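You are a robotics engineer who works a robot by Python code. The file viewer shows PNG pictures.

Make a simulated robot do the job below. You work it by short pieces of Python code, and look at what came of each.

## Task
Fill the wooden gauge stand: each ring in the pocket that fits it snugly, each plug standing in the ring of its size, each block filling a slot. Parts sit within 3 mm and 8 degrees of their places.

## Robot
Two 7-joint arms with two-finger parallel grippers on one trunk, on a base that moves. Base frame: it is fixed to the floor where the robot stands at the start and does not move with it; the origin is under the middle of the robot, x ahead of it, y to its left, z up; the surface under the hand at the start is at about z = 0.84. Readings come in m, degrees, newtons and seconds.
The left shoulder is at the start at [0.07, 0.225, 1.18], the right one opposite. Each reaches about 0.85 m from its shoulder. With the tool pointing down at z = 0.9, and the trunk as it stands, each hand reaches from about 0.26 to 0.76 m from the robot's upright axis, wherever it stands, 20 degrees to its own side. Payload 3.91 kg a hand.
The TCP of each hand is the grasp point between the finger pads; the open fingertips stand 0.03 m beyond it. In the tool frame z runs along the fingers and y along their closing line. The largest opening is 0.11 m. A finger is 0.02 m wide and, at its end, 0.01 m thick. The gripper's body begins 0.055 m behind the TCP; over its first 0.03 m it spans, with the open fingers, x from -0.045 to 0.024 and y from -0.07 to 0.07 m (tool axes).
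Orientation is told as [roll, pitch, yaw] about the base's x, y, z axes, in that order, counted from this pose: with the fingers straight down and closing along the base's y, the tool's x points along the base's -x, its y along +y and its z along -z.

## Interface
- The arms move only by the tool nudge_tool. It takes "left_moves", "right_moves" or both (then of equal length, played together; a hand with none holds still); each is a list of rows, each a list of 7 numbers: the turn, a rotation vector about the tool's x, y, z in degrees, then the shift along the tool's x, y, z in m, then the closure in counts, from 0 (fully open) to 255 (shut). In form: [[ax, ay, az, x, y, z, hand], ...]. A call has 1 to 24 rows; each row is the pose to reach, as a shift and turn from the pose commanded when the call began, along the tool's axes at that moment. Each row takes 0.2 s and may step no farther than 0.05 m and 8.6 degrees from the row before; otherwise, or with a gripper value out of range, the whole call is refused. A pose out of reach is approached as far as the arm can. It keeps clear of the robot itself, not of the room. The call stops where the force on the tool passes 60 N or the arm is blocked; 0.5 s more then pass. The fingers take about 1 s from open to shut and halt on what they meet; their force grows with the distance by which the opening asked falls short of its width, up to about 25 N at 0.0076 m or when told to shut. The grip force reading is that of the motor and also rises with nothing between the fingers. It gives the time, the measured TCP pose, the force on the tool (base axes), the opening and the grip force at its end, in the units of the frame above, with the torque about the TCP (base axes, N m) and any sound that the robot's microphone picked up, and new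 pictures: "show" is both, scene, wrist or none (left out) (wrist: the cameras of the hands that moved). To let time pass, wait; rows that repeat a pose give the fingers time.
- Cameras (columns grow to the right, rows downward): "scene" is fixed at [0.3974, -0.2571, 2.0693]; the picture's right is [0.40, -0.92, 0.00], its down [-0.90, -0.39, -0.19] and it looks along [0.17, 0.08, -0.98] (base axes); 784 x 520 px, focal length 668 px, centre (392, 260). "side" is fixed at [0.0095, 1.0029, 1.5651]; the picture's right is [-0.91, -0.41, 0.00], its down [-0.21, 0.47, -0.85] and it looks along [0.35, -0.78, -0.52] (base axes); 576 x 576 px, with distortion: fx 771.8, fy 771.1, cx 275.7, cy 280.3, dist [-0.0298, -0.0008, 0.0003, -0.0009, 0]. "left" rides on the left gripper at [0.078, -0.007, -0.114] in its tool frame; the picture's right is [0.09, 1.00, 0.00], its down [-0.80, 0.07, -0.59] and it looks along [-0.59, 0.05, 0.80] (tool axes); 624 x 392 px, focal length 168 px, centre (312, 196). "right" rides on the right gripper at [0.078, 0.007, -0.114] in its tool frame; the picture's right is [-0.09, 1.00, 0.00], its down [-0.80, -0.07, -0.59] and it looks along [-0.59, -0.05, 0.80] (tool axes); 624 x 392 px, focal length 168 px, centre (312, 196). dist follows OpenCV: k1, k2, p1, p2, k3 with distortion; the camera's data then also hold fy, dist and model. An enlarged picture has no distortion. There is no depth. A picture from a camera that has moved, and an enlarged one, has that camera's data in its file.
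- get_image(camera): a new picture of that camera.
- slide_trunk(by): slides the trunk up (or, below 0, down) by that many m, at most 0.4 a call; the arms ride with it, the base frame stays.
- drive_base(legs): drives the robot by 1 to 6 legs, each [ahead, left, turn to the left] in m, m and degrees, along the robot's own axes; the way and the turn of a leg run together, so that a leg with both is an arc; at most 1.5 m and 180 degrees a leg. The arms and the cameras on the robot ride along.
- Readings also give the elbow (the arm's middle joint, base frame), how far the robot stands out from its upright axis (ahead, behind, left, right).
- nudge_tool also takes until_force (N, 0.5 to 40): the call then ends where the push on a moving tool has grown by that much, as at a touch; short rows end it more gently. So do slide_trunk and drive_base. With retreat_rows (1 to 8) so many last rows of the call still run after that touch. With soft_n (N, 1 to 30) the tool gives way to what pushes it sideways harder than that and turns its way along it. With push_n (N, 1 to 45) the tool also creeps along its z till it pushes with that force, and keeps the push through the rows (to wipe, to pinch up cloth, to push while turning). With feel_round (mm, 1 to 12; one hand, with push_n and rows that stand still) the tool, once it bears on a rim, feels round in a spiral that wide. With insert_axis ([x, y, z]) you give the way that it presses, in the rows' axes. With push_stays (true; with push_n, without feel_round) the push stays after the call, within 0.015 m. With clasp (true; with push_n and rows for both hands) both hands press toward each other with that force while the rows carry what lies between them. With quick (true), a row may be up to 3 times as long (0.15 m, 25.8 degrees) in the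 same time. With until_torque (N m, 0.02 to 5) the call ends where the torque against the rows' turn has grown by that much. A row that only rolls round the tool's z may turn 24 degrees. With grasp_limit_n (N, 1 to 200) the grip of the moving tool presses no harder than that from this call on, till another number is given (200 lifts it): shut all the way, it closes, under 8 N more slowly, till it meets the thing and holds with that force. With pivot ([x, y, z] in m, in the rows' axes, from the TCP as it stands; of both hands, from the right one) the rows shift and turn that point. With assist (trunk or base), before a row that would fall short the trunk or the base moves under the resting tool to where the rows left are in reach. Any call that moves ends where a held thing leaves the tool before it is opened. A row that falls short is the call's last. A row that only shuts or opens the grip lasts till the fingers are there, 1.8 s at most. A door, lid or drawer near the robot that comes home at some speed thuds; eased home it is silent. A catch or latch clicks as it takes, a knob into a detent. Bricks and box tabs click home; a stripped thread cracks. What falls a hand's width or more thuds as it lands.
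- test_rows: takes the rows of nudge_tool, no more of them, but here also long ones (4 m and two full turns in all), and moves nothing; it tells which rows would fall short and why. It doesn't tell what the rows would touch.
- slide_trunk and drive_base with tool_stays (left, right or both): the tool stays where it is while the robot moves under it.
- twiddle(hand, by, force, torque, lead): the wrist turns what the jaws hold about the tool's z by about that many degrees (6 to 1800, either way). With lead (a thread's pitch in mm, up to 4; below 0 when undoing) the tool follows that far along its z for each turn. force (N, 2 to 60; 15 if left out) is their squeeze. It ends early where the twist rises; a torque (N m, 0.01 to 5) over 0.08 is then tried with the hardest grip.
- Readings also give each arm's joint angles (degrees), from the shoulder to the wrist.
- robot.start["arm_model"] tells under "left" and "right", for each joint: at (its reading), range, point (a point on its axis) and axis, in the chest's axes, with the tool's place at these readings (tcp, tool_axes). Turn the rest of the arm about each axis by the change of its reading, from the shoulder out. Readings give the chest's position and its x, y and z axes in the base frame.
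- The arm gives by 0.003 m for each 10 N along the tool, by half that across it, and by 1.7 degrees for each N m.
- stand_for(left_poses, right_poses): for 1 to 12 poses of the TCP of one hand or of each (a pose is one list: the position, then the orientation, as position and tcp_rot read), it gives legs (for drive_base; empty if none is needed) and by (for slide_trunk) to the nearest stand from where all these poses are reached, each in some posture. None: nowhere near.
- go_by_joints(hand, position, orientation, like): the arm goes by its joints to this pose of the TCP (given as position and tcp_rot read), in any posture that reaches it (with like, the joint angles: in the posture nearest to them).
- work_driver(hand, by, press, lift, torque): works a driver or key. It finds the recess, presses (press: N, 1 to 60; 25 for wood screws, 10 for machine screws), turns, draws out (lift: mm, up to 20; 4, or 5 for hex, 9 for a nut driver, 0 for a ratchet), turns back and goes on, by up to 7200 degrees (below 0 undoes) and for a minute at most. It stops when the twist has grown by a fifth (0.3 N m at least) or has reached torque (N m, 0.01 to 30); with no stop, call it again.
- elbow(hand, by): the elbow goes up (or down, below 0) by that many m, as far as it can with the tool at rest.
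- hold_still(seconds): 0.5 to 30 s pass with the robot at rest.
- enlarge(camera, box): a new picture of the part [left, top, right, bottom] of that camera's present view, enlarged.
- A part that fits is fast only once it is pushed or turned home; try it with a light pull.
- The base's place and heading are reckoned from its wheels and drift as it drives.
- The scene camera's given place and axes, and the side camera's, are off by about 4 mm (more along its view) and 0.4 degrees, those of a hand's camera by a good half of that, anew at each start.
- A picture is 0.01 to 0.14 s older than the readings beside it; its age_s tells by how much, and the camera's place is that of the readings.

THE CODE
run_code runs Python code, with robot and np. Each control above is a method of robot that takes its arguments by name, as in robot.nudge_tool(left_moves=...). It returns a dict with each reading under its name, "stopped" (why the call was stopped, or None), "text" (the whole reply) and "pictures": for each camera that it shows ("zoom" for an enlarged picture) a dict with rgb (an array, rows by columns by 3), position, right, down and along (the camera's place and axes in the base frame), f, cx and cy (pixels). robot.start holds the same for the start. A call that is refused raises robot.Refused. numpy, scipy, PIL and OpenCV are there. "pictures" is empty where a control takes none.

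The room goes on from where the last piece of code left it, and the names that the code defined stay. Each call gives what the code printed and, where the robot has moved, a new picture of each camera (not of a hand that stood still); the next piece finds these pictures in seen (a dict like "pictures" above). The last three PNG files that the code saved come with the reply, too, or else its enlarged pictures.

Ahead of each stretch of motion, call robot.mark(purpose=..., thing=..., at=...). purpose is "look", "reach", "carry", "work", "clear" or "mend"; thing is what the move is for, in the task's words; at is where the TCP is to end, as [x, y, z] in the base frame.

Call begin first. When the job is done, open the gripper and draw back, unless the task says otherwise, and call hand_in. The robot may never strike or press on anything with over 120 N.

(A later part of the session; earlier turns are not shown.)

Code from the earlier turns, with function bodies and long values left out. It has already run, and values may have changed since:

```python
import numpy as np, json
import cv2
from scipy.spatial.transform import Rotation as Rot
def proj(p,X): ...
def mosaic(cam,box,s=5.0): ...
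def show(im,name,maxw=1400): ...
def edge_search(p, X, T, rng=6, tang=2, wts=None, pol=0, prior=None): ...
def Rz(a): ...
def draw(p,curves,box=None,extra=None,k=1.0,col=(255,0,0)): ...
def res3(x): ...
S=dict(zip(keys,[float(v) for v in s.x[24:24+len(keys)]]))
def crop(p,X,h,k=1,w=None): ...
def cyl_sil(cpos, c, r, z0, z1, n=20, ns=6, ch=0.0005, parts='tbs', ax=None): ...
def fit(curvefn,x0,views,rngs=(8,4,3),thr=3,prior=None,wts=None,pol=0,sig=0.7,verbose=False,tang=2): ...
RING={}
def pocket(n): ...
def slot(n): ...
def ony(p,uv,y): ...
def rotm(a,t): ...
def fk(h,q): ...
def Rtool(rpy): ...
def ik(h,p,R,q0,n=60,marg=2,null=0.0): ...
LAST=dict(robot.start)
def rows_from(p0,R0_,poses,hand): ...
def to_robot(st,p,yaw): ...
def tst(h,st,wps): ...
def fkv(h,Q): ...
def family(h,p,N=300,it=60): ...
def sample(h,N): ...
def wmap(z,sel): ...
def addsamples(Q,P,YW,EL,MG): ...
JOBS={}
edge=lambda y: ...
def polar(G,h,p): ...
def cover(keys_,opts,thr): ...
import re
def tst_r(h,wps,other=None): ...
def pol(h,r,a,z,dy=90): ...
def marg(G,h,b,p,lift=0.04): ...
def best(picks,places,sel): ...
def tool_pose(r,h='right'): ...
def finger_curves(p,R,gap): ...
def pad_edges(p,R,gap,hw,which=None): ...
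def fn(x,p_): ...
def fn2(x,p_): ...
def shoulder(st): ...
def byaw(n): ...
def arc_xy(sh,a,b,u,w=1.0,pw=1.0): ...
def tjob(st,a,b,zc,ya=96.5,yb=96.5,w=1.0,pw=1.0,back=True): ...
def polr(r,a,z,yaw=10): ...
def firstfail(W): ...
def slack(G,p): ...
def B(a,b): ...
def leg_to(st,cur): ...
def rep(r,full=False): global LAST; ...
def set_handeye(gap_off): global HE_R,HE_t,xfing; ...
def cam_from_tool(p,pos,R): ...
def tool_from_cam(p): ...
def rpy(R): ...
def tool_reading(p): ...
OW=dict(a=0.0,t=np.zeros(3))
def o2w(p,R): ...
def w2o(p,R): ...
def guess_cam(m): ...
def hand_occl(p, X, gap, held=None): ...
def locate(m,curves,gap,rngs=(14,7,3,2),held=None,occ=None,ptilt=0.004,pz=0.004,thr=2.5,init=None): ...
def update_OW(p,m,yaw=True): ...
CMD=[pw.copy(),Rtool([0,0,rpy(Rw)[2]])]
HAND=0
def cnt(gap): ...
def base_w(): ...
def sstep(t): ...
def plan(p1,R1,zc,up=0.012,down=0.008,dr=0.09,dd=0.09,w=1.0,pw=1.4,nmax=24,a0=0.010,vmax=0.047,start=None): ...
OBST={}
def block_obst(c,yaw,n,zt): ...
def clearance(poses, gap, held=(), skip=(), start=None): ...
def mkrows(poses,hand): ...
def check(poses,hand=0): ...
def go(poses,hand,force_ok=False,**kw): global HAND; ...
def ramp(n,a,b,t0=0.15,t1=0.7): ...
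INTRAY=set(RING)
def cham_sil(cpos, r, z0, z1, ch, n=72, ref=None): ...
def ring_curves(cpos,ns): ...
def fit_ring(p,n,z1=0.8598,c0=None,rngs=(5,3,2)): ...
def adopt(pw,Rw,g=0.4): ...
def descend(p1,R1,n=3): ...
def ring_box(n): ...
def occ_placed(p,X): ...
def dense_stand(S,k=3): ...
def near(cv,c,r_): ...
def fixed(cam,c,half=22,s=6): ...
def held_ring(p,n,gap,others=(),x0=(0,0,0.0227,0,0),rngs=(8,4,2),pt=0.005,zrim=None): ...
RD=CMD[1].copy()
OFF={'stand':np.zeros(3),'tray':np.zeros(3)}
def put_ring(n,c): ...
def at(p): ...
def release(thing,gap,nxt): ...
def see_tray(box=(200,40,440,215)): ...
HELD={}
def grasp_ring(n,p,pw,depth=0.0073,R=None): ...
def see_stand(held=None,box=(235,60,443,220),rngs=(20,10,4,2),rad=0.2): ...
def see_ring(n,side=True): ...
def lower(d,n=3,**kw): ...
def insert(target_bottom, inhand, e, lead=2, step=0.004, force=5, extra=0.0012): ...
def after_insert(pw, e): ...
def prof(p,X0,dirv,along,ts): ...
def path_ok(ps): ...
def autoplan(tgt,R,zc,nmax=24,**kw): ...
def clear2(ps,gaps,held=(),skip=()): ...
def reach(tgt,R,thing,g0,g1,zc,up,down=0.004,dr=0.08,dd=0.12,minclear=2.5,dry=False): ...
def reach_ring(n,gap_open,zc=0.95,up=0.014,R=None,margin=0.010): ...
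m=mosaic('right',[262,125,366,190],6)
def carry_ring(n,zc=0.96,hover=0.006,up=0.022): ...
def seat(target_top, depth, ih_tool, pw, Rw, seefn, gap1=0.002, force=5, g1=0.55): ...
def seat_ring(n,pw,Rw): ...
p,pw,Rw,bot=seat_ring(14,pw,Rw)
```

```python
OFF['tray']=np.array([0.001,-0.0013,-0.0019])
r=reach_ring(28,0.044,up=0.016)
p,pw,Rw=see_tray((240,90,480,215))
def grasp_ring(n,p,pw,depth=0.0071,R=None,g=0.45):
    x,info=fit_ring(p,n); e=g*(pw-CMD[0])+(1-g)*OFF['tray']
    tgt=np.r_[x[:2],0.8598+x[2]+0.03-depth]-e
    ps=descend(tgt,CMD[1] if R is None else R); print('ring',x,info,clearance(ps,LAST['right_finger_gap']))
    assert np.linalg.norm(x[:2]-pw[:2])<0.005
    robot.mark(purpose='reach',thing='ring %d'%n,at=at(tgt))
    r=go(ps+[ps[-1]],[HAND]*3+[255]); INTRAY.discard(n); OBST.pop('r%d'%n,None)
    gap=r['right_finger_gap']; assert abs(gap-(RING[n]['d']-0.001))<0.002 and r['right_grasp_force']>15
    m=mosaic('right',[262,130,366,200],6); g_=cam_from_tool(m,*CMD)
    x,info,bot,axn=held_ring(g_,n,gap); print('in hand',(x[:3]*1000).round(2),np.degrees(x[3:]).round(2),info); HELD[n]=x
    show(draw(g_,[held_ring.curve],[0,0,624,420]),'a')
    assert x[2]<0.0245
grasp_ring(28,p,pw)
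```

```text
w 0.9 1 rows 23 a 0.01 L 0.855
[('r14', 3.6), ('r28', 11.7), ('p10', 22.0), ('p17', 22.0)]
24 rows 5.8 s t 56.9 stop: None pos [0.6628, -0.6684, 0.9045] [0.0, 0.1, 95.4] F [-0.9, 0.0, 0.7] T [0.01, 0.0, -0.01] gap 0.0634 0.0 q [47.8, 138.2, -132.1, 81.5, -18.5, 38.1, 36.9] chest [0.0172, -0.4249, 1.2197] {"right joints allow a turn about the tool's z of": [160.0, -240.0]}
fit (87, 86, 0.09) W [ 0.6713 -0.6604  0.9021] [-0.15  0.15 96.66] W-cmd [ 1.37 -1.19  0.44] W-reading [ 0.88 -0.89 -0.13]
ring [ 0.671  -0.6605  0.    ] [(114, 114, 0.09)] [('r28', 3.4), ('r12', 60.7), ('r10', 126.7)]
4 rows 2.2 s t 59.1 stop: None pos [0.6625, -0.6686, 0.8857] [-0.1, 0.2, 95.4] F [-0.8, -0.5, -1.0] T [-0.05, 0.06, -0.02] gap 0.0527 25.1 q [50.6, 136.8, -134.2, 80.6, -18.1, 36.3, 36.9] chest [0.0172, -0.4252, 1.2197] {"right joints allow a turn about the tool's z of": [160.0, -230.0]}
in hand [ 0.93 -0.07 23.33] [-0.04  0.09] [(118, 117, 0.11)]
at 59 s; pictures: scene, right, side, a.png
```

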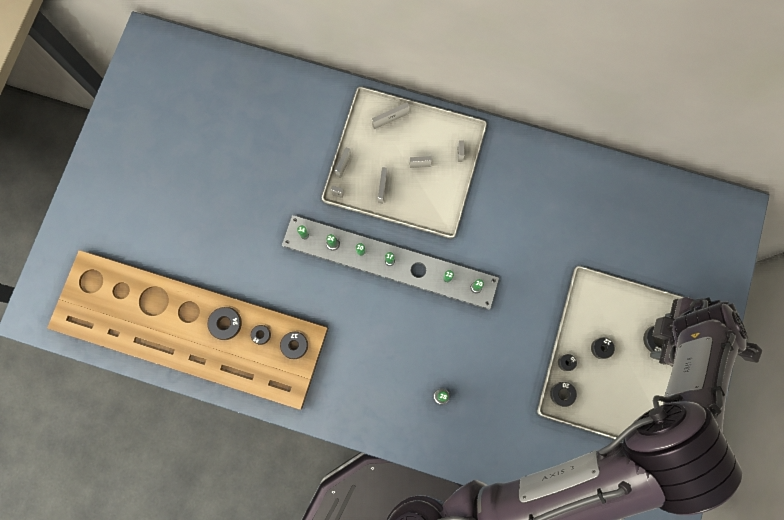

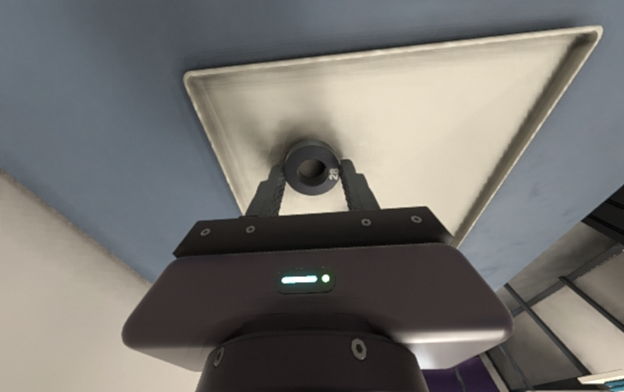

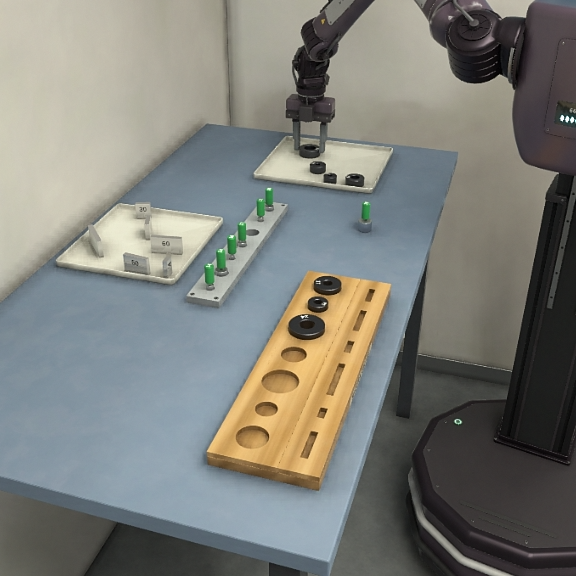

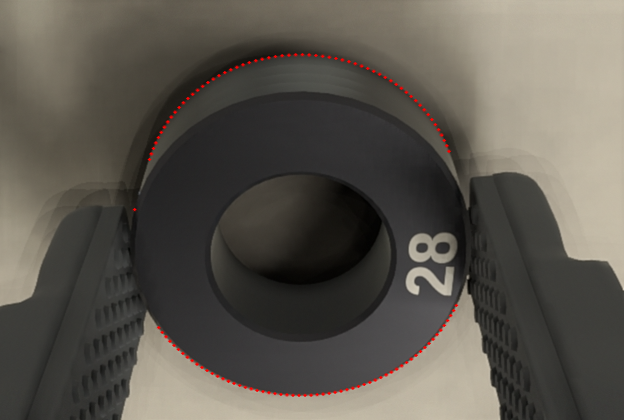

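```python
def as_here(st,p,yaw):
    b=base_w(); q=Rz(np.radians(b[2]-st[2]))@np.array([p[0]-st[0],p[1]-st[1],0]); return np.array([q[0]+b[0],q[1]+b[1],p[2]]),yaw+b[2]-st[2]
def tseq(st,pts,zc,seg_n=4):
    # pts: list of (xyz,yaw,label), visited in turn from the present pose, as if the robot stood at st
    sh=shoulder(base_w()); W=[(np.r_[CMD[0][:2],zc],rpy(CMD[1])[2])]; L=['up']; prev=W[0]
    for p_,y_,lab in pts:
        q,yq=as_here(st,p_,y_); u=np.linspace(0,1,seg_n+1)[1:]
        W+=[(np.r_[xy,zc],prev[1]+(yq-prev[1])*uu) for xy,uu in zip(arc_xy(sh,prev[0],q,u,1,1.2),u)]+[(q,yq)]; L+=['>'+lab]*seg_n+[lab]; prev=(q,yq)
    t=check([(p_,Rtool([0,0,y_])) for p_,y_ in W],HAND); m=re.search(r'short: row ([\d, ]+) \((.*?;.*?)[;)]',t)
    return (' '.join(L[int(i)-1] for i in m.group(1).split(',')),m.group(2).replace(' at its end (1 is at the shoulder)','')) if m else ('ok' if 'every' in t else t[:80])
J=lambda k,i,y=96.5:(JOBS[k][i],y,k+'ab'[i])
for st in[(-0.04,-0.15,75),(-0.04,-0.165,77),(-0.035,-0.14,75),(-0.045,-0.15,75),(-0.04,-0.15,73),(-0.04,-0.15,77),(-0.04,-0.17,75),(-0.04,-0.13,75),(-0.02,-0.15,75),(-0.05,-0.10,75)]:
    G1=np.array([[*st,0.04]]); print(st,{k+'ab'[i]:np.round([polar(G1,'right',JOBS[k][i])[j][0]*(100,1)[j] for j in(0,1)]).tolist() for k,i in[('r28',1),('r12',0),('r12',1),('r10',0),('r10',1),('r20',0),('r20',1)]})
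    print('    ',tseq(st,[J('r28',1),J('r12',0),J('r12',1)],0.96,5),tseq(st,[J('r10',0),J('r10',1),J('r20',0),J('r20',1)],0.96,4))
```

```text
(-0.04, -0.15, 75) {'r28b': [38.0, 11.0], 'r12a': [60.0, 121.0], 'r12b': [33.0, 18.0], 'r10a': [53.0, 121.0], 'r10b': [44.0, 7.0], 'r20a': [50.0, 126.0], 'r20b': [49.0, 4.0]}
     ok ('r20b', 'row 21: joint 1, 2; short by 0.056 m and 0.0 degrees')
(-0.04, -0.165, 77) {'r28b': [39.0, 13.0], 'r12a': [60.0, 122.0], 'r12b': [34.0, 19.0], 'r10a': [53.0, 122.0], 'r10b': [45.0, 9.0], 'r20a': [50.0, 128.0], 'r20b': [50.0, 5.0]}
     ok ('r20b', 'row 21: joint 1, 2; short by 0.055 m and 0.0 degrees')
(-0.035, -0.14, 75) {'r28b': [37.0, 11.0], 'r12a': [60.0, 122.0], 'r12b': [32.0, 18.0], 'r10a': [53.0, 122.0], 'r10b': [43.0, 7.0], 'r20a': [51.0, 128.0], 'r20b': [48.0, 3.0]}
     ok ('r20b', 'row 21: joint 1, 2; short by 0.031 m and 0.0 degrees')
(-0.045, -0.15, 75) {'r28b': [39.0, 12.0], 'r12a': [60.0, 120.0], 'r12b': [33.0, 18.0], 'r10a': [53.0, 120.0], 'r10b': [44.0, 7.0], 'r20a': [51.0, 126.0], 'r20b': [49.0, 4.0]}
     ok ('r20b', 'row 21: joint 1, 2; short by 0.057 m and 0.0 degrees')
(-0.04, -0.15, 73) {'r28b': [39.0, 9.0], 'r12a': [59.0, 118.0], 'r12b': [34.0, 15.0], 'r10a': [52.0, 118.0], 'r10b': [45.0, 4.0], 'r20a': [50.0, 124.0], 'r20b': [50.0, 1.0]}
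     ok ('>r20b r20b', 'row 20: joint 1, 2; short by 0.024 m and 0.0 degrees')
(-0.04, -0.15, 77) {'r28b': [38.0, 14.0], 'r12a': [61.0, 123.0], 'r12b': [32.0, 21.0], 'r10a': [54.0, 123.0], 'r10b': [43.0, 9.0], 'r20a': [51.0, 129.0], 'r20b': [48.0, 6.0]}
     ok ('r20b', 'row 21: joint 1, 2; short by 0.011 m and 0.0 degrees')
(-0.04, -0.17, 75) {'r28b': [40.0, 10.0], 'r12a': [59.0, 119.0], 'r12b': [35.0, 16.0], 'r10a': [52.0, 119.0], 'r10b': [46.0, 6.0], 'r20a': [49.0, 125.0], 'r20b': [51.0, 3.0]}
     ok ('>r20b r20b', 'row 20: joint 1, 2; short by 0.024 m and 0.0 degrees')
(-0.04, -0.13, 75) {'r28b': [37.0, 13.0], 'r12a': [61.0, 122.0], 'r12b': [31.0, 20.0], 'r10a': [55.0, 122.0], 'r10b': [42.0, 8.0], 'r20a': [52.0, 128.0], 'r20b': [47.0, 4.0]}
     ok ('r20b', 'row 21: joint 1, 2; short by 0.012 m and 0.0 degrees')
(-0.02, -0.15, 75) {'r28b': [38.0, 9.0], 'r12a': [59.0, 122.0], 'r12b': [32.0, 15.0], 'r10a': [52.0, 122.0], 'r10b': [43.0, 4.0], 'r20a': [49.0, 128.0], 'r20b': [49.0, 1.0]}
     ok ('r20b', 'row 21: joint 1, 2; short by 0.065 m and 0.0 degrees')
(-0.05, -0.1, 75) {'r28b': [35.0, 17.0], 'r12a': [64.0, 123.0], 'r12b': [30.0, 25.0], 'r10a': [57.0, 124.0], 'r10b': [40.0, 11.0], 'r20a': [55.0, 129.0], 'r20b': [45.0, 7.0]}
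     ('>r12a r12a >r12b', 'row 12: joint 3; short by 0.025 m and 0.0 degrees') ok
at 59 s; pictures: scene, side
```

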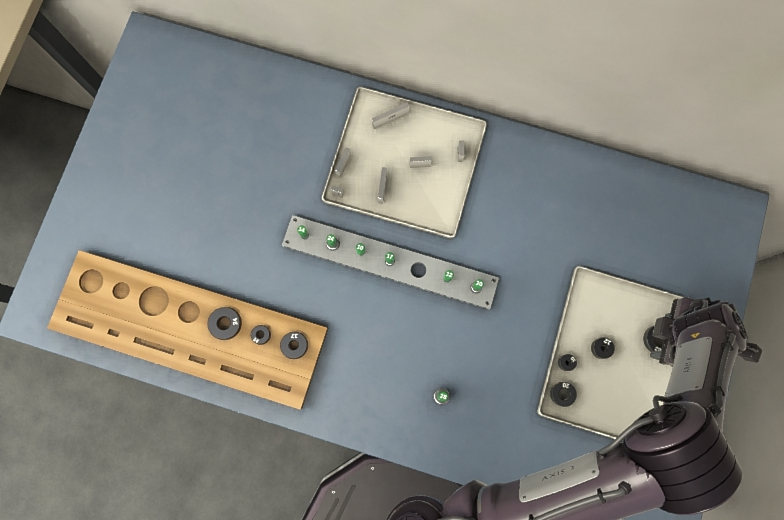

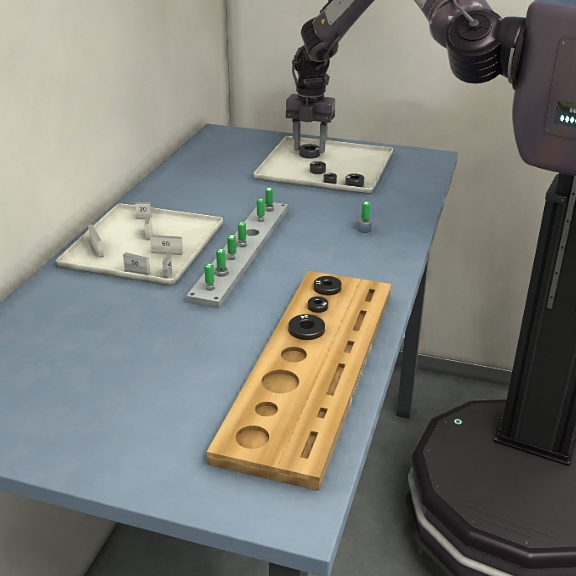

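```python
YAW_ODO=[95.35-85.05]   # commanded tool yaw relative to the base heading is tracked through CMD
def heading(): a=LAST['chest axes'][0]; return np.degrees(np.arctan2(a[1],a[0]))
def drive_to(st):
    b=base_w(); leg=leg_to(st,b); h0=heading(); a0=OW['a']; print('leg',np.round(leg,3))
    b0=np.array(LAST['robot x, y, heading'])
    r=rep(robot.drive_base(legs=[leg])); b1=base_w(); dth=np.radians(heading()-h0)
    CMD[0]=np.r_[(Rz(dth)@[CMD[0][0]-b[0],CMD[0][1]-b[1],0])[:2]+b1[:2],CMD[0][2]]; CMD[1]=Rz(dth)@CMD[1]
    print('base',np.round(b1,4)); return r
def relocalize(p,pw,Rw):
    m=robot.get_image(camera='right')['pictures']['right']; po,Ro=tool_reading(m); a0=OW['a']
    OW['a']=Rot.from_matrix(Rw@Ro.T).as_rotvec()[2]; t=pw-Rz(OW['a'])@po; OW['t']=np.r_[t[:2],0.5*(t[2]+OW['t'][2])]
    CMD[1]=Rz(OW['a']-a0)@CMD[1]; CMD[0]=pw.copy(); OFF['stand']=np.zeros(3)
    print('drift',np.degrees(OW['a']).round(2),OW['t'],'cmd yaw',rpy(CMD[1]).round(2),'base',np.round(base_w(),4))
OW['a']=np.radians(1.12)
ST2=(-0.04,-0.155,75.5)
q,yq=as_here(ST2,np.r_[pocket(28)[:2],0.935],96.47)
Rq=Rz(np.radians(yq-rpy(RD)[2]))@RD
ps=autoplan(q,Rq,0.96,up=0.022,down=0.0,dr=0.07,dd=0.15,a0=0.0075); print(q,yq,clearance(ps,0.053,[(0,0,0.0265,0.0415)]))
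robot.mark(purpose='carry',thing='ring 28',at=at(pocket(28)+[0,0,0.033]))
r=go(ps,255)
r=drive_to(ST2)
p,pw,Rw=see_stand(ring_box(28),rngs=(60,30,15,7,3,2))
show(draw(p,[see_stand.cv],[0,0,1248,960]),'a',1000)
```

```text
w 0.9 1 rows 24 a 0.0087 L 0.896
[0.3456 0.0009 0.935 ] 107.09 [('p10', 20.5), ('p17', 20.5), ('p12', 20.5)]
24 rows 5.2 s t 64.3 stop: None pos [0.3523, -0.0047, 0.9344] [0.1, -0.3, 105.8] F [-0.9, 0.9, -3.5] T [0.01, -0.01, -0.01] gap 0.0527 25.1 q [-47.1, 133.5, 27.8, 111.3, -53.9, 16.3, 123.6] chest [0.0159, -0.4216, 1.2214] {"right joints allow a turn about the tool's z of": [50.0, -300.0]}
leg [  0.258   0.095 -10.62 ]
t 67.0 stop: None pos [0.3768, 0.1972, 0.9351] [0.2, -0.1, 95.5] F [0.2, 0.5, -2.0] T [0.0, -0.01, 0.03] gap 0.0527 25.3 q [-47.1, 133.5, 27.8, 111.2, -53.9, 16.4, 123.5] chest [-0.0285, -0.1551, 1.2203] {}
base [-0.0326 -0.1643 75.92  ]
fit (318, 263, 0.28) [0.12 0.1  0.04] W [0.3662 0.2013 0.9334] [ 0.24 -0.16 96.55] W-cmd [-4.01  5.19 -1.6 ] W-reading [-0.86 -0.44 -0.49]
at 67 s; pictures: scene, right, left, side, a.png
```

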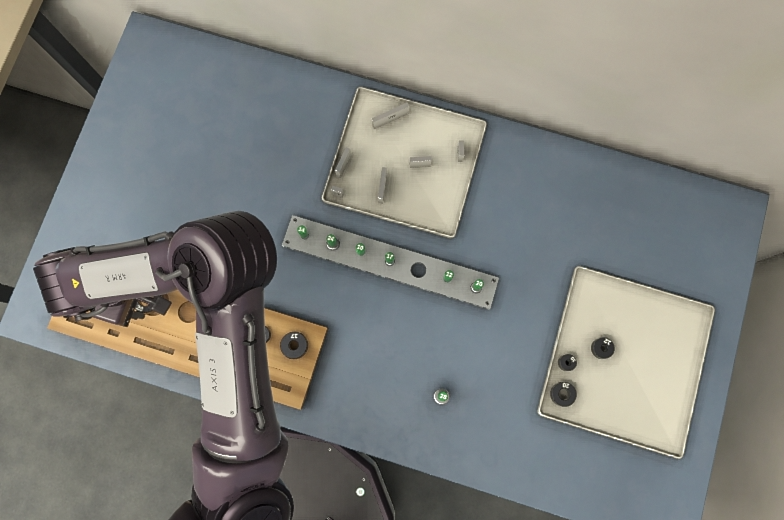

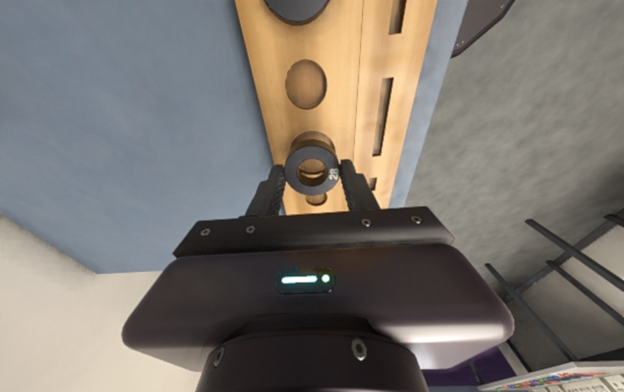

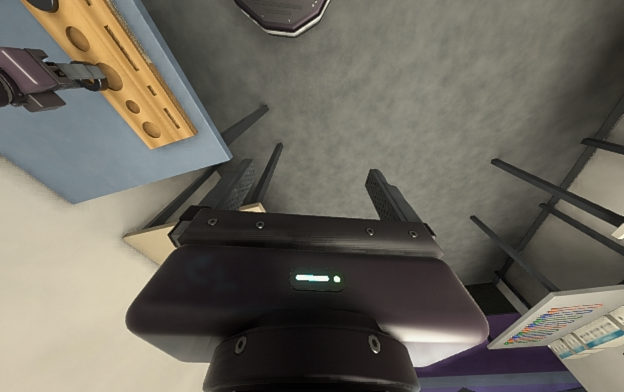

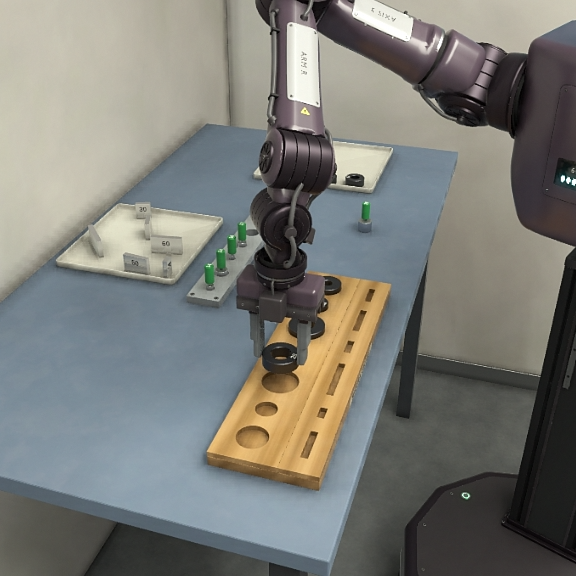

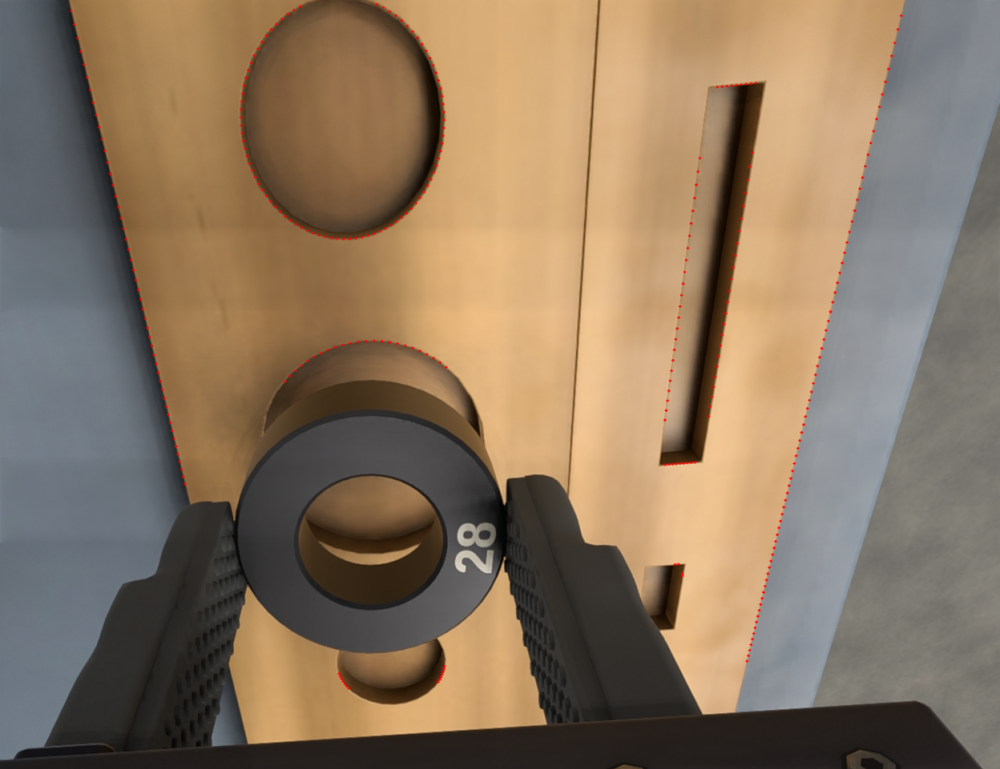

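```python
p,pw,Rw,bot=see_ring(28)
relocalize(p,pw,Rw); RD=CMD[1].copy()
def lower(d,n=4,**kw):
    p0=CMD[0].copy(); n=max(n,int(abs(d[2])/0.006)+1)
    ps=[(p0+np.r_[np.array(d[:2])*min(1,(i+1)/(0.6*n)),d[2]*(0.7*sstep((i+1)/n)+0.3*(i+1)/n)],CMD[1]) for i in range(n)]
    return go(ps,HAND,**kw)
def seat_ring(n,pw,Rw):
    p,pw,Rw,bot=seat(pocket(n),0.008,HELD[n][:3]+[0,0,0.018],pw,Rw,lambda:see_stand(ring_box(n),rngs=(12,6,3,2)),g1=0.15)
    show(crop(p,bot,220,1.6)['rgb'],'a')
    if bot[2]-S['z']<-0.007: put_ring(n,bot)
    else: raise RuntimeError('not seated')
    return p,pw,Rw,bot
p,pw,Rw,bot=seat_ring(28,pw,Rw)
```

```text
fit (318, 262, 0.29) [0.12 0.1  0.04] W [0.3662 0.2013 0.9334] [ 0.24 -0.16 96.55] W-cmd [-4.    5.19 -1.62] W-reading [-0.85 -0.44 -0.51]
in hand [ 1.02 -0.09 23.17] [-0.12  0.24] [(119, 115, 0.12), (22, 12, 0.9)] off [ 0.62 -1.98 30.42]
drift 0.83 [-0.0079 -0.0004 -0.0032] cmd yaw [ 0.02  0.01 96.62] base [-0.0353 -0.1627 75.6312]
5 rows 1.3 s t 68.3 stop: None pos [0.3751, 0.1976, 0.9058] [0.1, -0.1, 95.5] F [0.6, -0.2, -2.7] T [-0.04, -0.01, -0.01] gap 0.0527 24.7 q [-52.2, 134.5, 27.7, 109.4, -50.6, 13.7, 123.8] chest [-0.0295, -0.1558, 1.2215] {"right joints allow a turn about the tool's z of": [50.0, -300.0]}
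fit (274, 208, 0.26) [0.09 0.07 0.04] W [0.3655 0.2023 0.9043] [ 0.13 -0.19 96.52] W-cmd [-0.14 -0.89 -0.65] W-reading [0.1  0.77 1.01]
at rim off [-0.06 -0.86  1.35]
5 rows 1.3 s t 69.6 stop: None pos [0.3771, 0.2003, 0.8966] [0.2, -0.1, 95.5] F [-1.9, -1.2, -2.0] T [-0.07, 0.06, 0.04] gap 0.0527 25.1 q [-53.9, 135.1, 27.7, 108.4, -49.5, 13.2, 123.7] chest [-0.0297, -0.156, 1.2215] {"right joints allow a turn about the tool's z of": [50.0, -300.0]}
fit (248, 177, 0.29) [0.09 0.09 0.04] W [0.3659 0.204  0.8951] [ 0.21 -0.12 96.54] W-cmd [ 0.21 -0.2   0.64] W-reading [0.17 0.24 0.14]
seated off [ 0.32  0.77 -7.91]
at 70 s; pictures: scene, right, side, a.png
```

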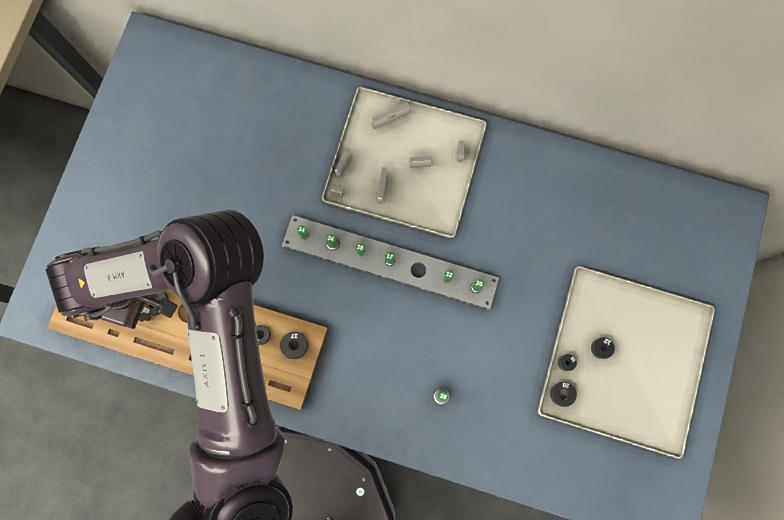

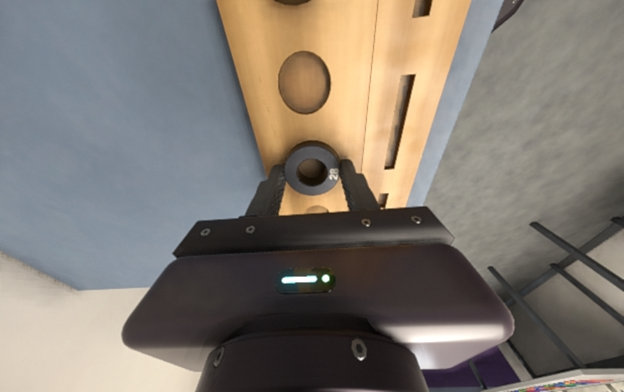

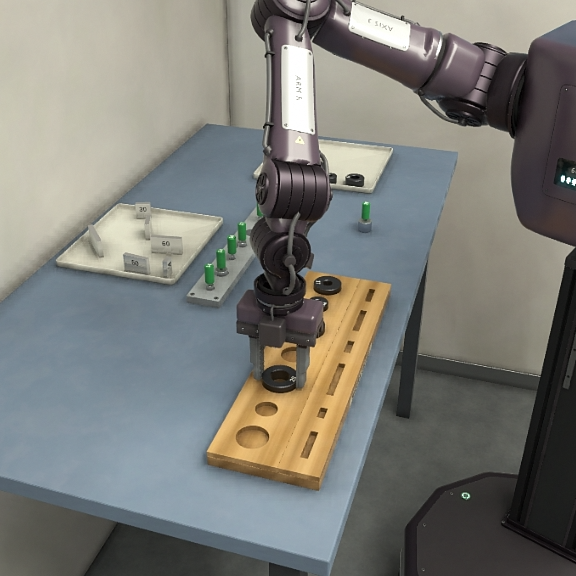

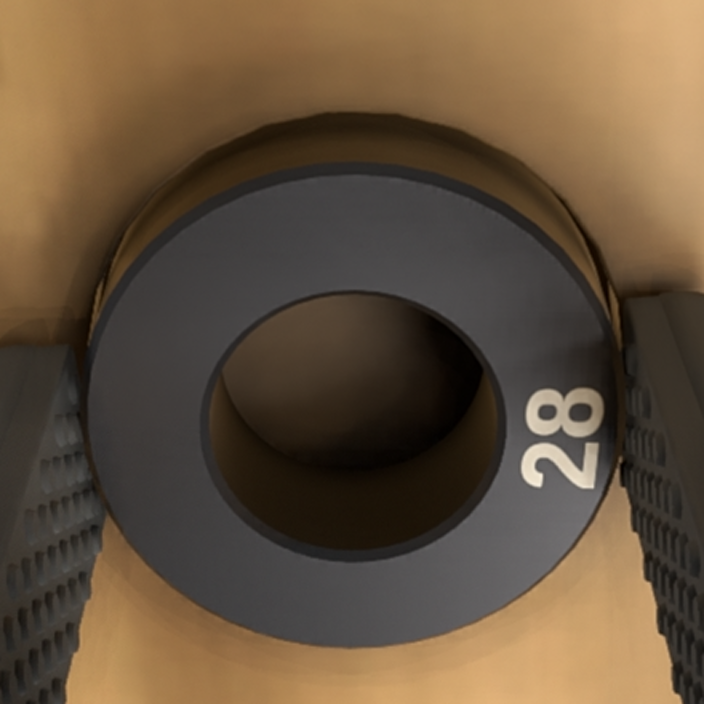

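```python
OFF['stand']=np.array([0.0002,-0.0002,-0.0002]); OFF['tray']=np.array([0.0005,-0.001,-0.001])
r=reach_ring(12,0.064,up=0.016)
p,pw,Rw=see_tray((240,90,480,215))
```

```text
w 0.6 1 rows 23 a 0.0117 L 0.924
[('r28', 4.4), ('r12', 10.8), ('p14', 22.0), ('p24', 22.0)]
24 rows 5.8 s t 75.4 stop: None pos [0.6085, -0.5816, 0.8999] [0.2, -0.4, 95.5] F [-1.5, 0.6, 0.5] T [-0.03, 0.0, -0.02] gap 0.0485 0.1 q [61.7, 128.5, -147.6, 54.7, -14.5, 52.1, 25.6] chest [-0.0287, -0.1597, 1.2219] {"right joints allow a turn about the tool's z of": [210.0, -190.0]}
fit (124, 120, 0.15) W [ 0.6097 -0.5733  0.8973] [-0.14 -0.21 96.57] W-cmd [-3.97 -1.98 -3.51] W-reading [ 1.    0.05 -1.1 ]
at 75 s; pictures: scene, right, side, 575_zoom.png, 576_zoom.png, 577_zoom.png
```

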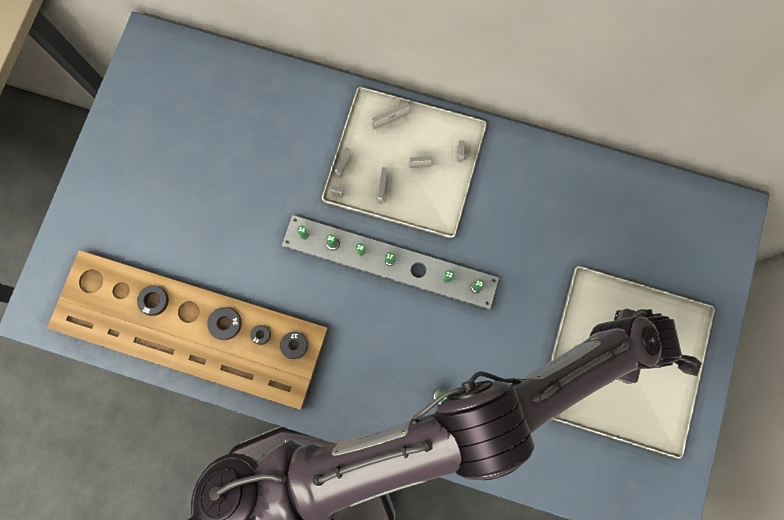

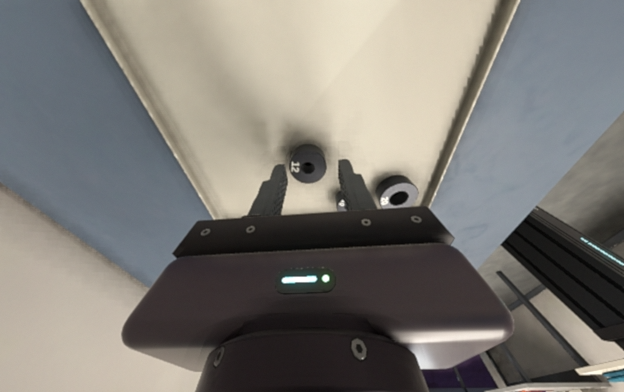

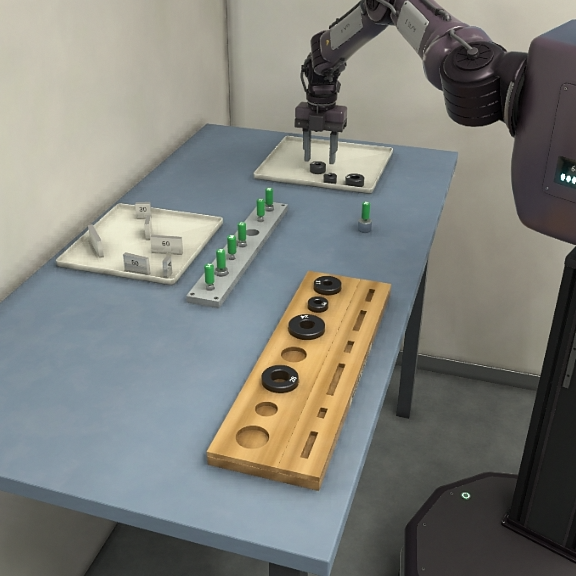

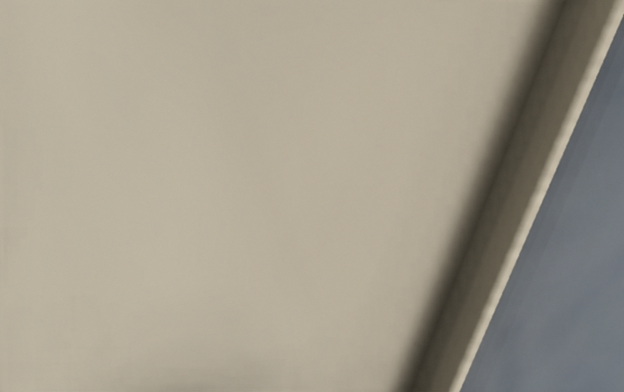

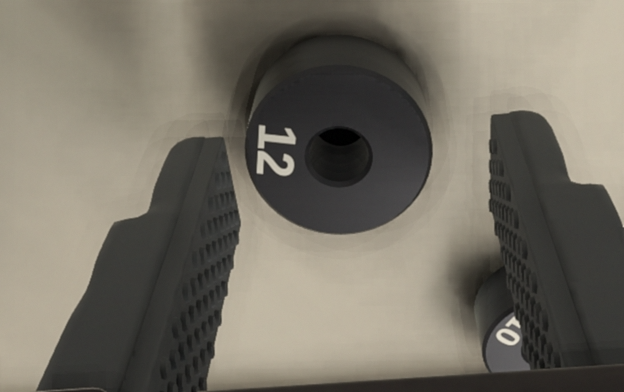

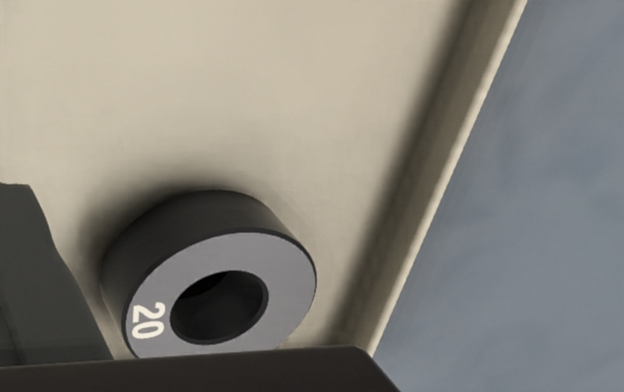

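```python
OFF['tray']=np.array([-0.0032,-0.0015,-0.0028])
grasp_ring(12,p,pw,depth=0.0072,g=0.5)
r=carry_ring(12)
p,pw,Rw,bot=see_ring(12,side=False)
```

```text
ring [ 0.6142 -0.5724 -0.    ] [(102, 101, 0.1)] [('r12', 0.8), ('r10', 26.8), ('r20', 47.4)]
4 rows 2.0 s t 77.4 stop: None pos [0.614, -0.5788, 0.8836] [0.4, -0.3, 95.6] F [-0.4, 0.3, -0.6] T [0.02, -0.03, 0.01] gap 0.0365 25.0 q [68.0, 127.5, -147.5, 50.2, -23.3, 51.5, 18.8] chest [-0.0286, -0.1597, 1.2219] {"right joints allow a turn about the tool's z of": [200.0, -190.0]}
in hand [ 0.18 -0.04 22.68] [0.14 0.18] [(105, 98, 0.15)]
w 0.75 1 rows 24 a 0.0087 L 0.895
[('r24', 18.8), ('p14', 21.3), ('p24', 21.3)]
24 rows 5.9 s t 83.3 stop: None pos [0.3842, 0.1295, 0.9116] [0.4, -0.3, 95.6] F [-0.2, -0.3, -1.8] T [-0.02, -0.01, 0.0] gap 0.0365 25.3 q [-42.2, 121.5, 21.0, 121.0, -56.3, 7.2, 119.6] chest [-0.0281, -0.1561, 1.2227] {"right joints allow a turn about the tool's z of": [50.0, -300.0]}
fit (240, 196, 0.18) [0.15 0.11 0.04] W [0.374  0.1343 0.9104] [ 0.17 -0.34 96.48] W-cmd [ 1.02 -1.18  1.73] W-reading [0.22 0.84 0.62]
in hand [ 0.36 -0.08 22.33] [0.05 0.12] [(107, 107, 0.12)] off [ 0.77 -0.96  8.27]
at 83 s; pictures: scene, right, side, a.png
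```

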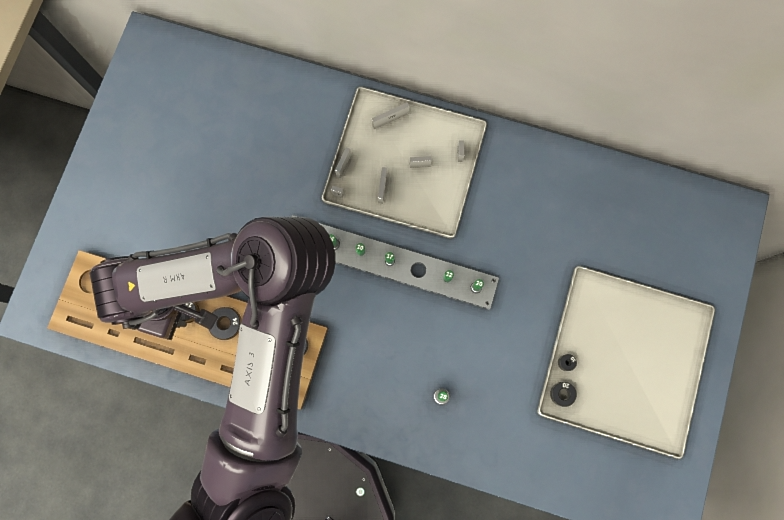

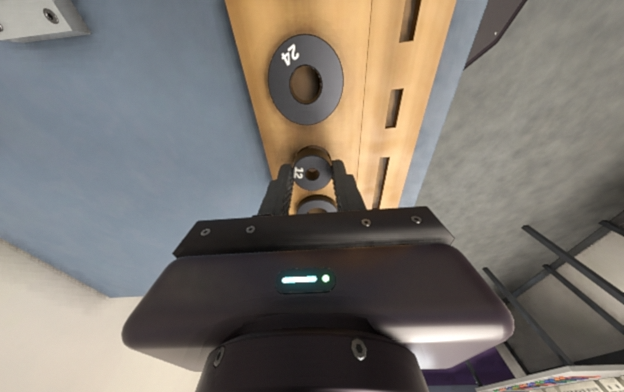

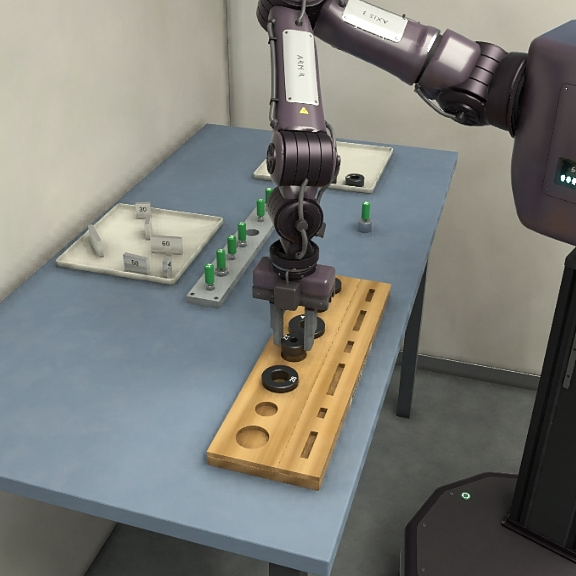

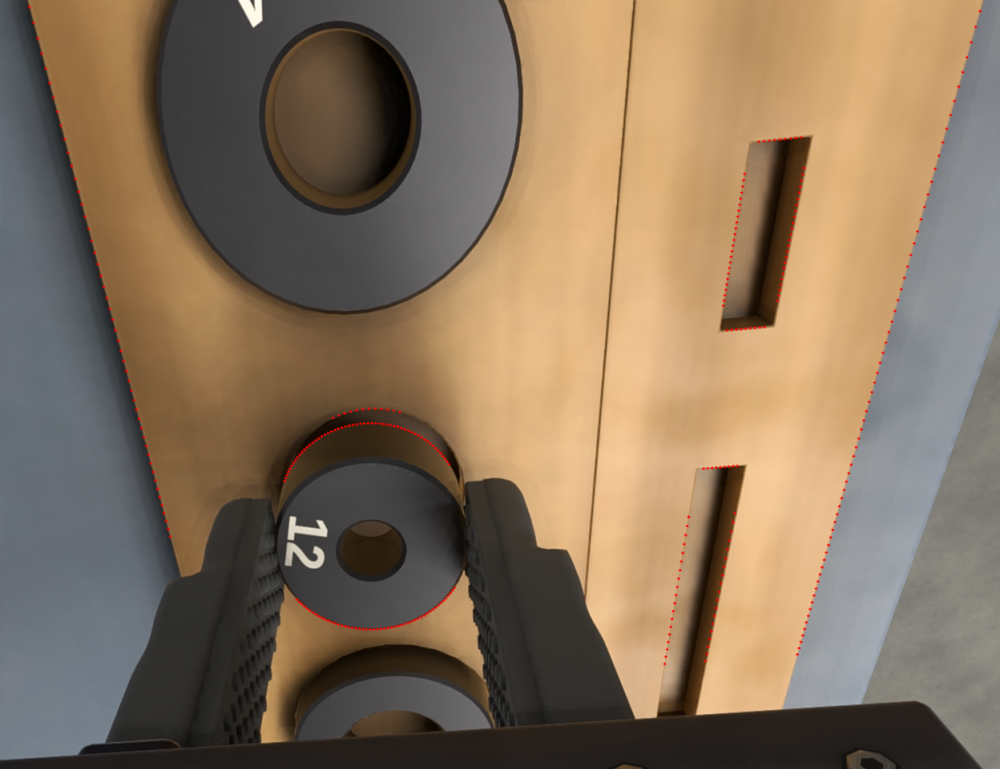

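```python
ELOG=[]
def seat(target_top,depth,ih_tool,pw,Rw,seefn,gap1=0.002,force=5,g1=0.25,n1=5):
    e0=pw-CMD[0]; ep=g1*e0+(1-g1)*OFF['stand']; ep[2]=min(e0[2],ep[2])
    end=np.array(target_top)+[0,0,gap1]-Rw@ih_tool-ep
    lower(end-CMD[0],n1)
    p,pw,Rw=seefn(); e1=pw-CMD[0]; bot=pw+Rw@ih_tool; print('at rim off',((bot-target_top)*1000).round(2))
    e=e1.copy(); e[:2]=0.8*e1[:2]+0.2*ep[:2]
    assert np.linalg.norm((bot-target_top)[:2])<0.002 and bot[2]-target_top[2]>0
    r=insert(np.array(target_top)-[0,0,depth],Rw@ih_tool,e,force=force)
    p,pw,Rw=seefn(); bot=pw+Rw@ih_tool; print('seated off',((bot-target_top)*1000).round(2))
    ELOG.append((OFF['stand'].copy(),e0,e1,pw-CMD[0]))
    if r['stopped']: CMD[0][2]=pw[2]-e[2]
    e[:2]=0.5*(e[:2]+(pw-CMD[0])[:2]); OFF['stand']=e.copy()
    return p,pw,Rw,bot
def seat_ring(n,pw,Rw):
    p,pw,Rw,bot=seat(pocket(n),0.008,HELD[n][:3]+[0,0,0.018],pw,Rw,lambda:see_stand(ring_box(n),rngs=(12,6,3,2)))
    show(crop(p,bot,220,1.6)['rgb'],'a')
    if bot[2]-S['z']<-0.007: put_ring(n,bot)
    else: raise RuntimeError('not seated')
    return p,pw,Rw,bot
OFF['stand']+=[0.0003,0,0]
p,pw,Rw,bot=seat_ring(12,pw,Rw)
```

```text
5 rows 1.1 s t 84.4 stop: None pos [0.3846, 0.1307, 0.9044] [0.4, -0.3, 95.6] F [0.2, 0.9, -1.1] T [-0.04, 0.03, 0.01] gap 0.0365 25.4 q [-43.6, 121.9, 21.1, 120.5, -55.3, 6.6, 119.6] chest [-0.0281, -0.156, 1.2227] {"right joints allow a turn about the tool's z of": [50.0, -300.0]}
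fit (217, 174, 0.19) [0.14 0.12 0.04] W [0.3736 0.1349 0.904 ] [ 0.13 -0.3  96.5 ] W-cmd [ 1.   -0.8   0.17] W-reading [-0.27  1.35  0.13]
at rim off [ 0.39 -0.37  1.89]
5 rows 1.2 s t 85.6 stop: None pos [0.3825, 0.1318, 0.8953] [0.3, -0.3, 95.7] F [1.1, 0.0, 2.1] T [0.0, 0.05, -0.03] gap 0.0365 24.7 q [-45.9, 122.7, 21.5, 119.9, -53.8, 5.6, 119.9] chest [-0.0282, -0.156, 1.2228] {"right joints allow a turn about the tool's z of": [50.0, -300.0]}
fit (204, 164, 0.22) [0.12 0.11 0.04] W [0.3724 0.1361 0.8944] [ 0.06 -0.32 96.49] W-cmd [0.07 0.04 1.67] W-reading [0.8  0.95 0.95]
seated off [-0.8   0.79 -7.7 ]
at 86 s; pictures: scene, right, side, a.png
```

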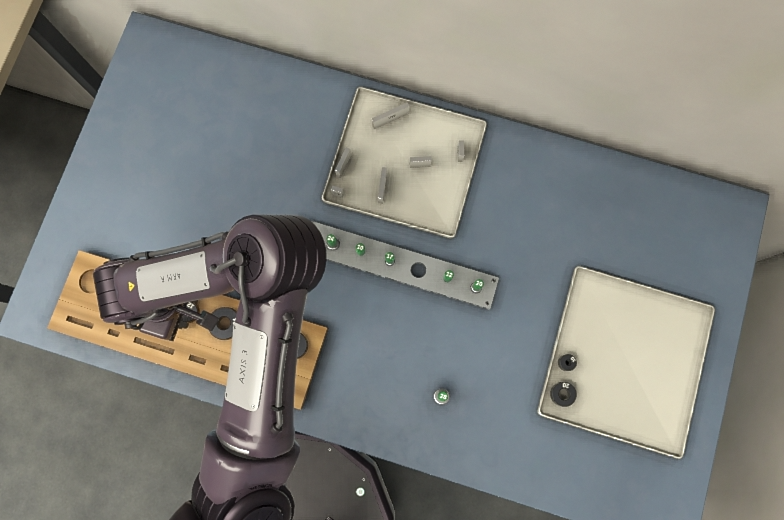

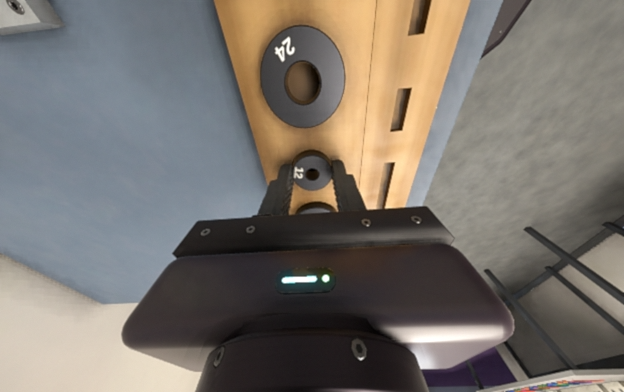

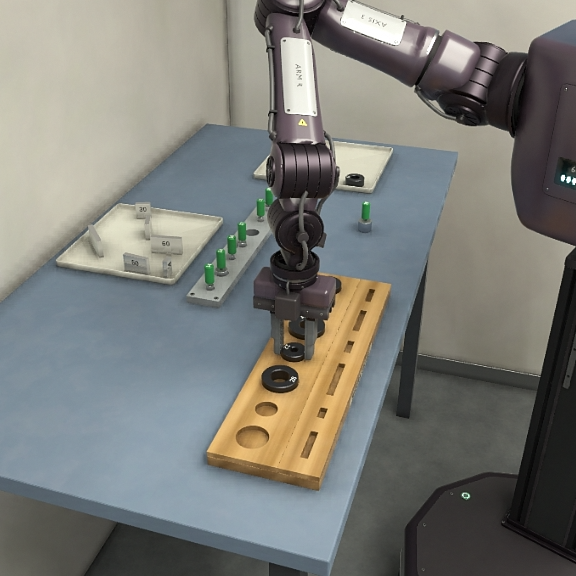

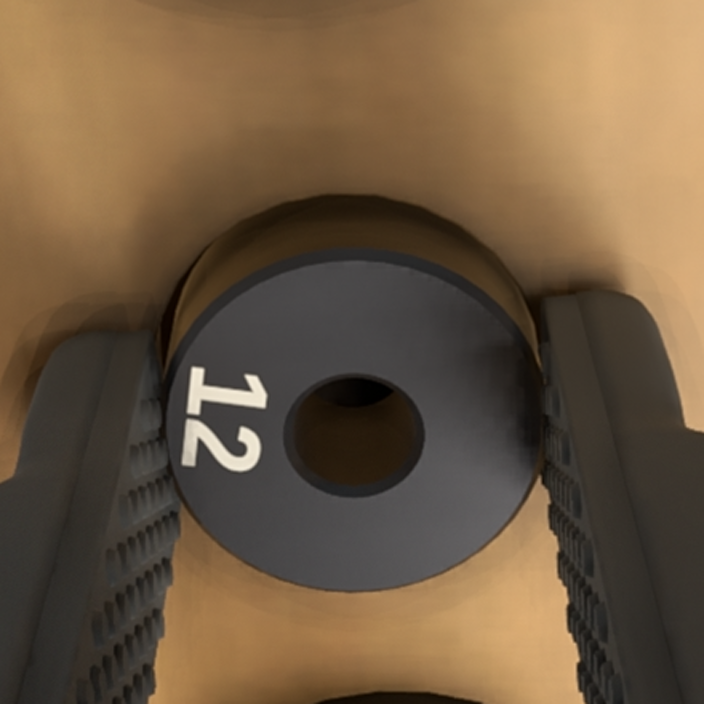

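```python
cv=near(dense_stand(S),CMD[0],0.2); X,T=cv
mm,n_,st_=edge_search(p,X,T,3); ok=(st_>2.5)&~hand_occl(p,X,0.0365,ring_box(12))&~occ_placed(p,X)
e=((proj(p,X)-mm)*n_).sum(1)
im=p['rgb'].copy()
for u,nn,ee in zip(proj(p,X[ok]),n_[ok],e[ok]):
    cv2.line(im,(int(u[0]),int(u[1])),(int(u[0]-nn[0]*ee*15),int(u[1]-nn[1]*ee*15)),(255,0,0),1)
show(im,'a')
x,info,bot2,axn=held_ring(p,12,0.0365,x0=HELD[12],zrim=S['z']); print(x*1000,info,(bot2-pocket(12))*1000)
```

```text
[ 0.3094 -0.0759 22.4412  0.0566 -0.0031] [(53, 53, 0.04)] [-0.8082  0.8425 -7.8123]
at 86 s; pictures: a.png
```

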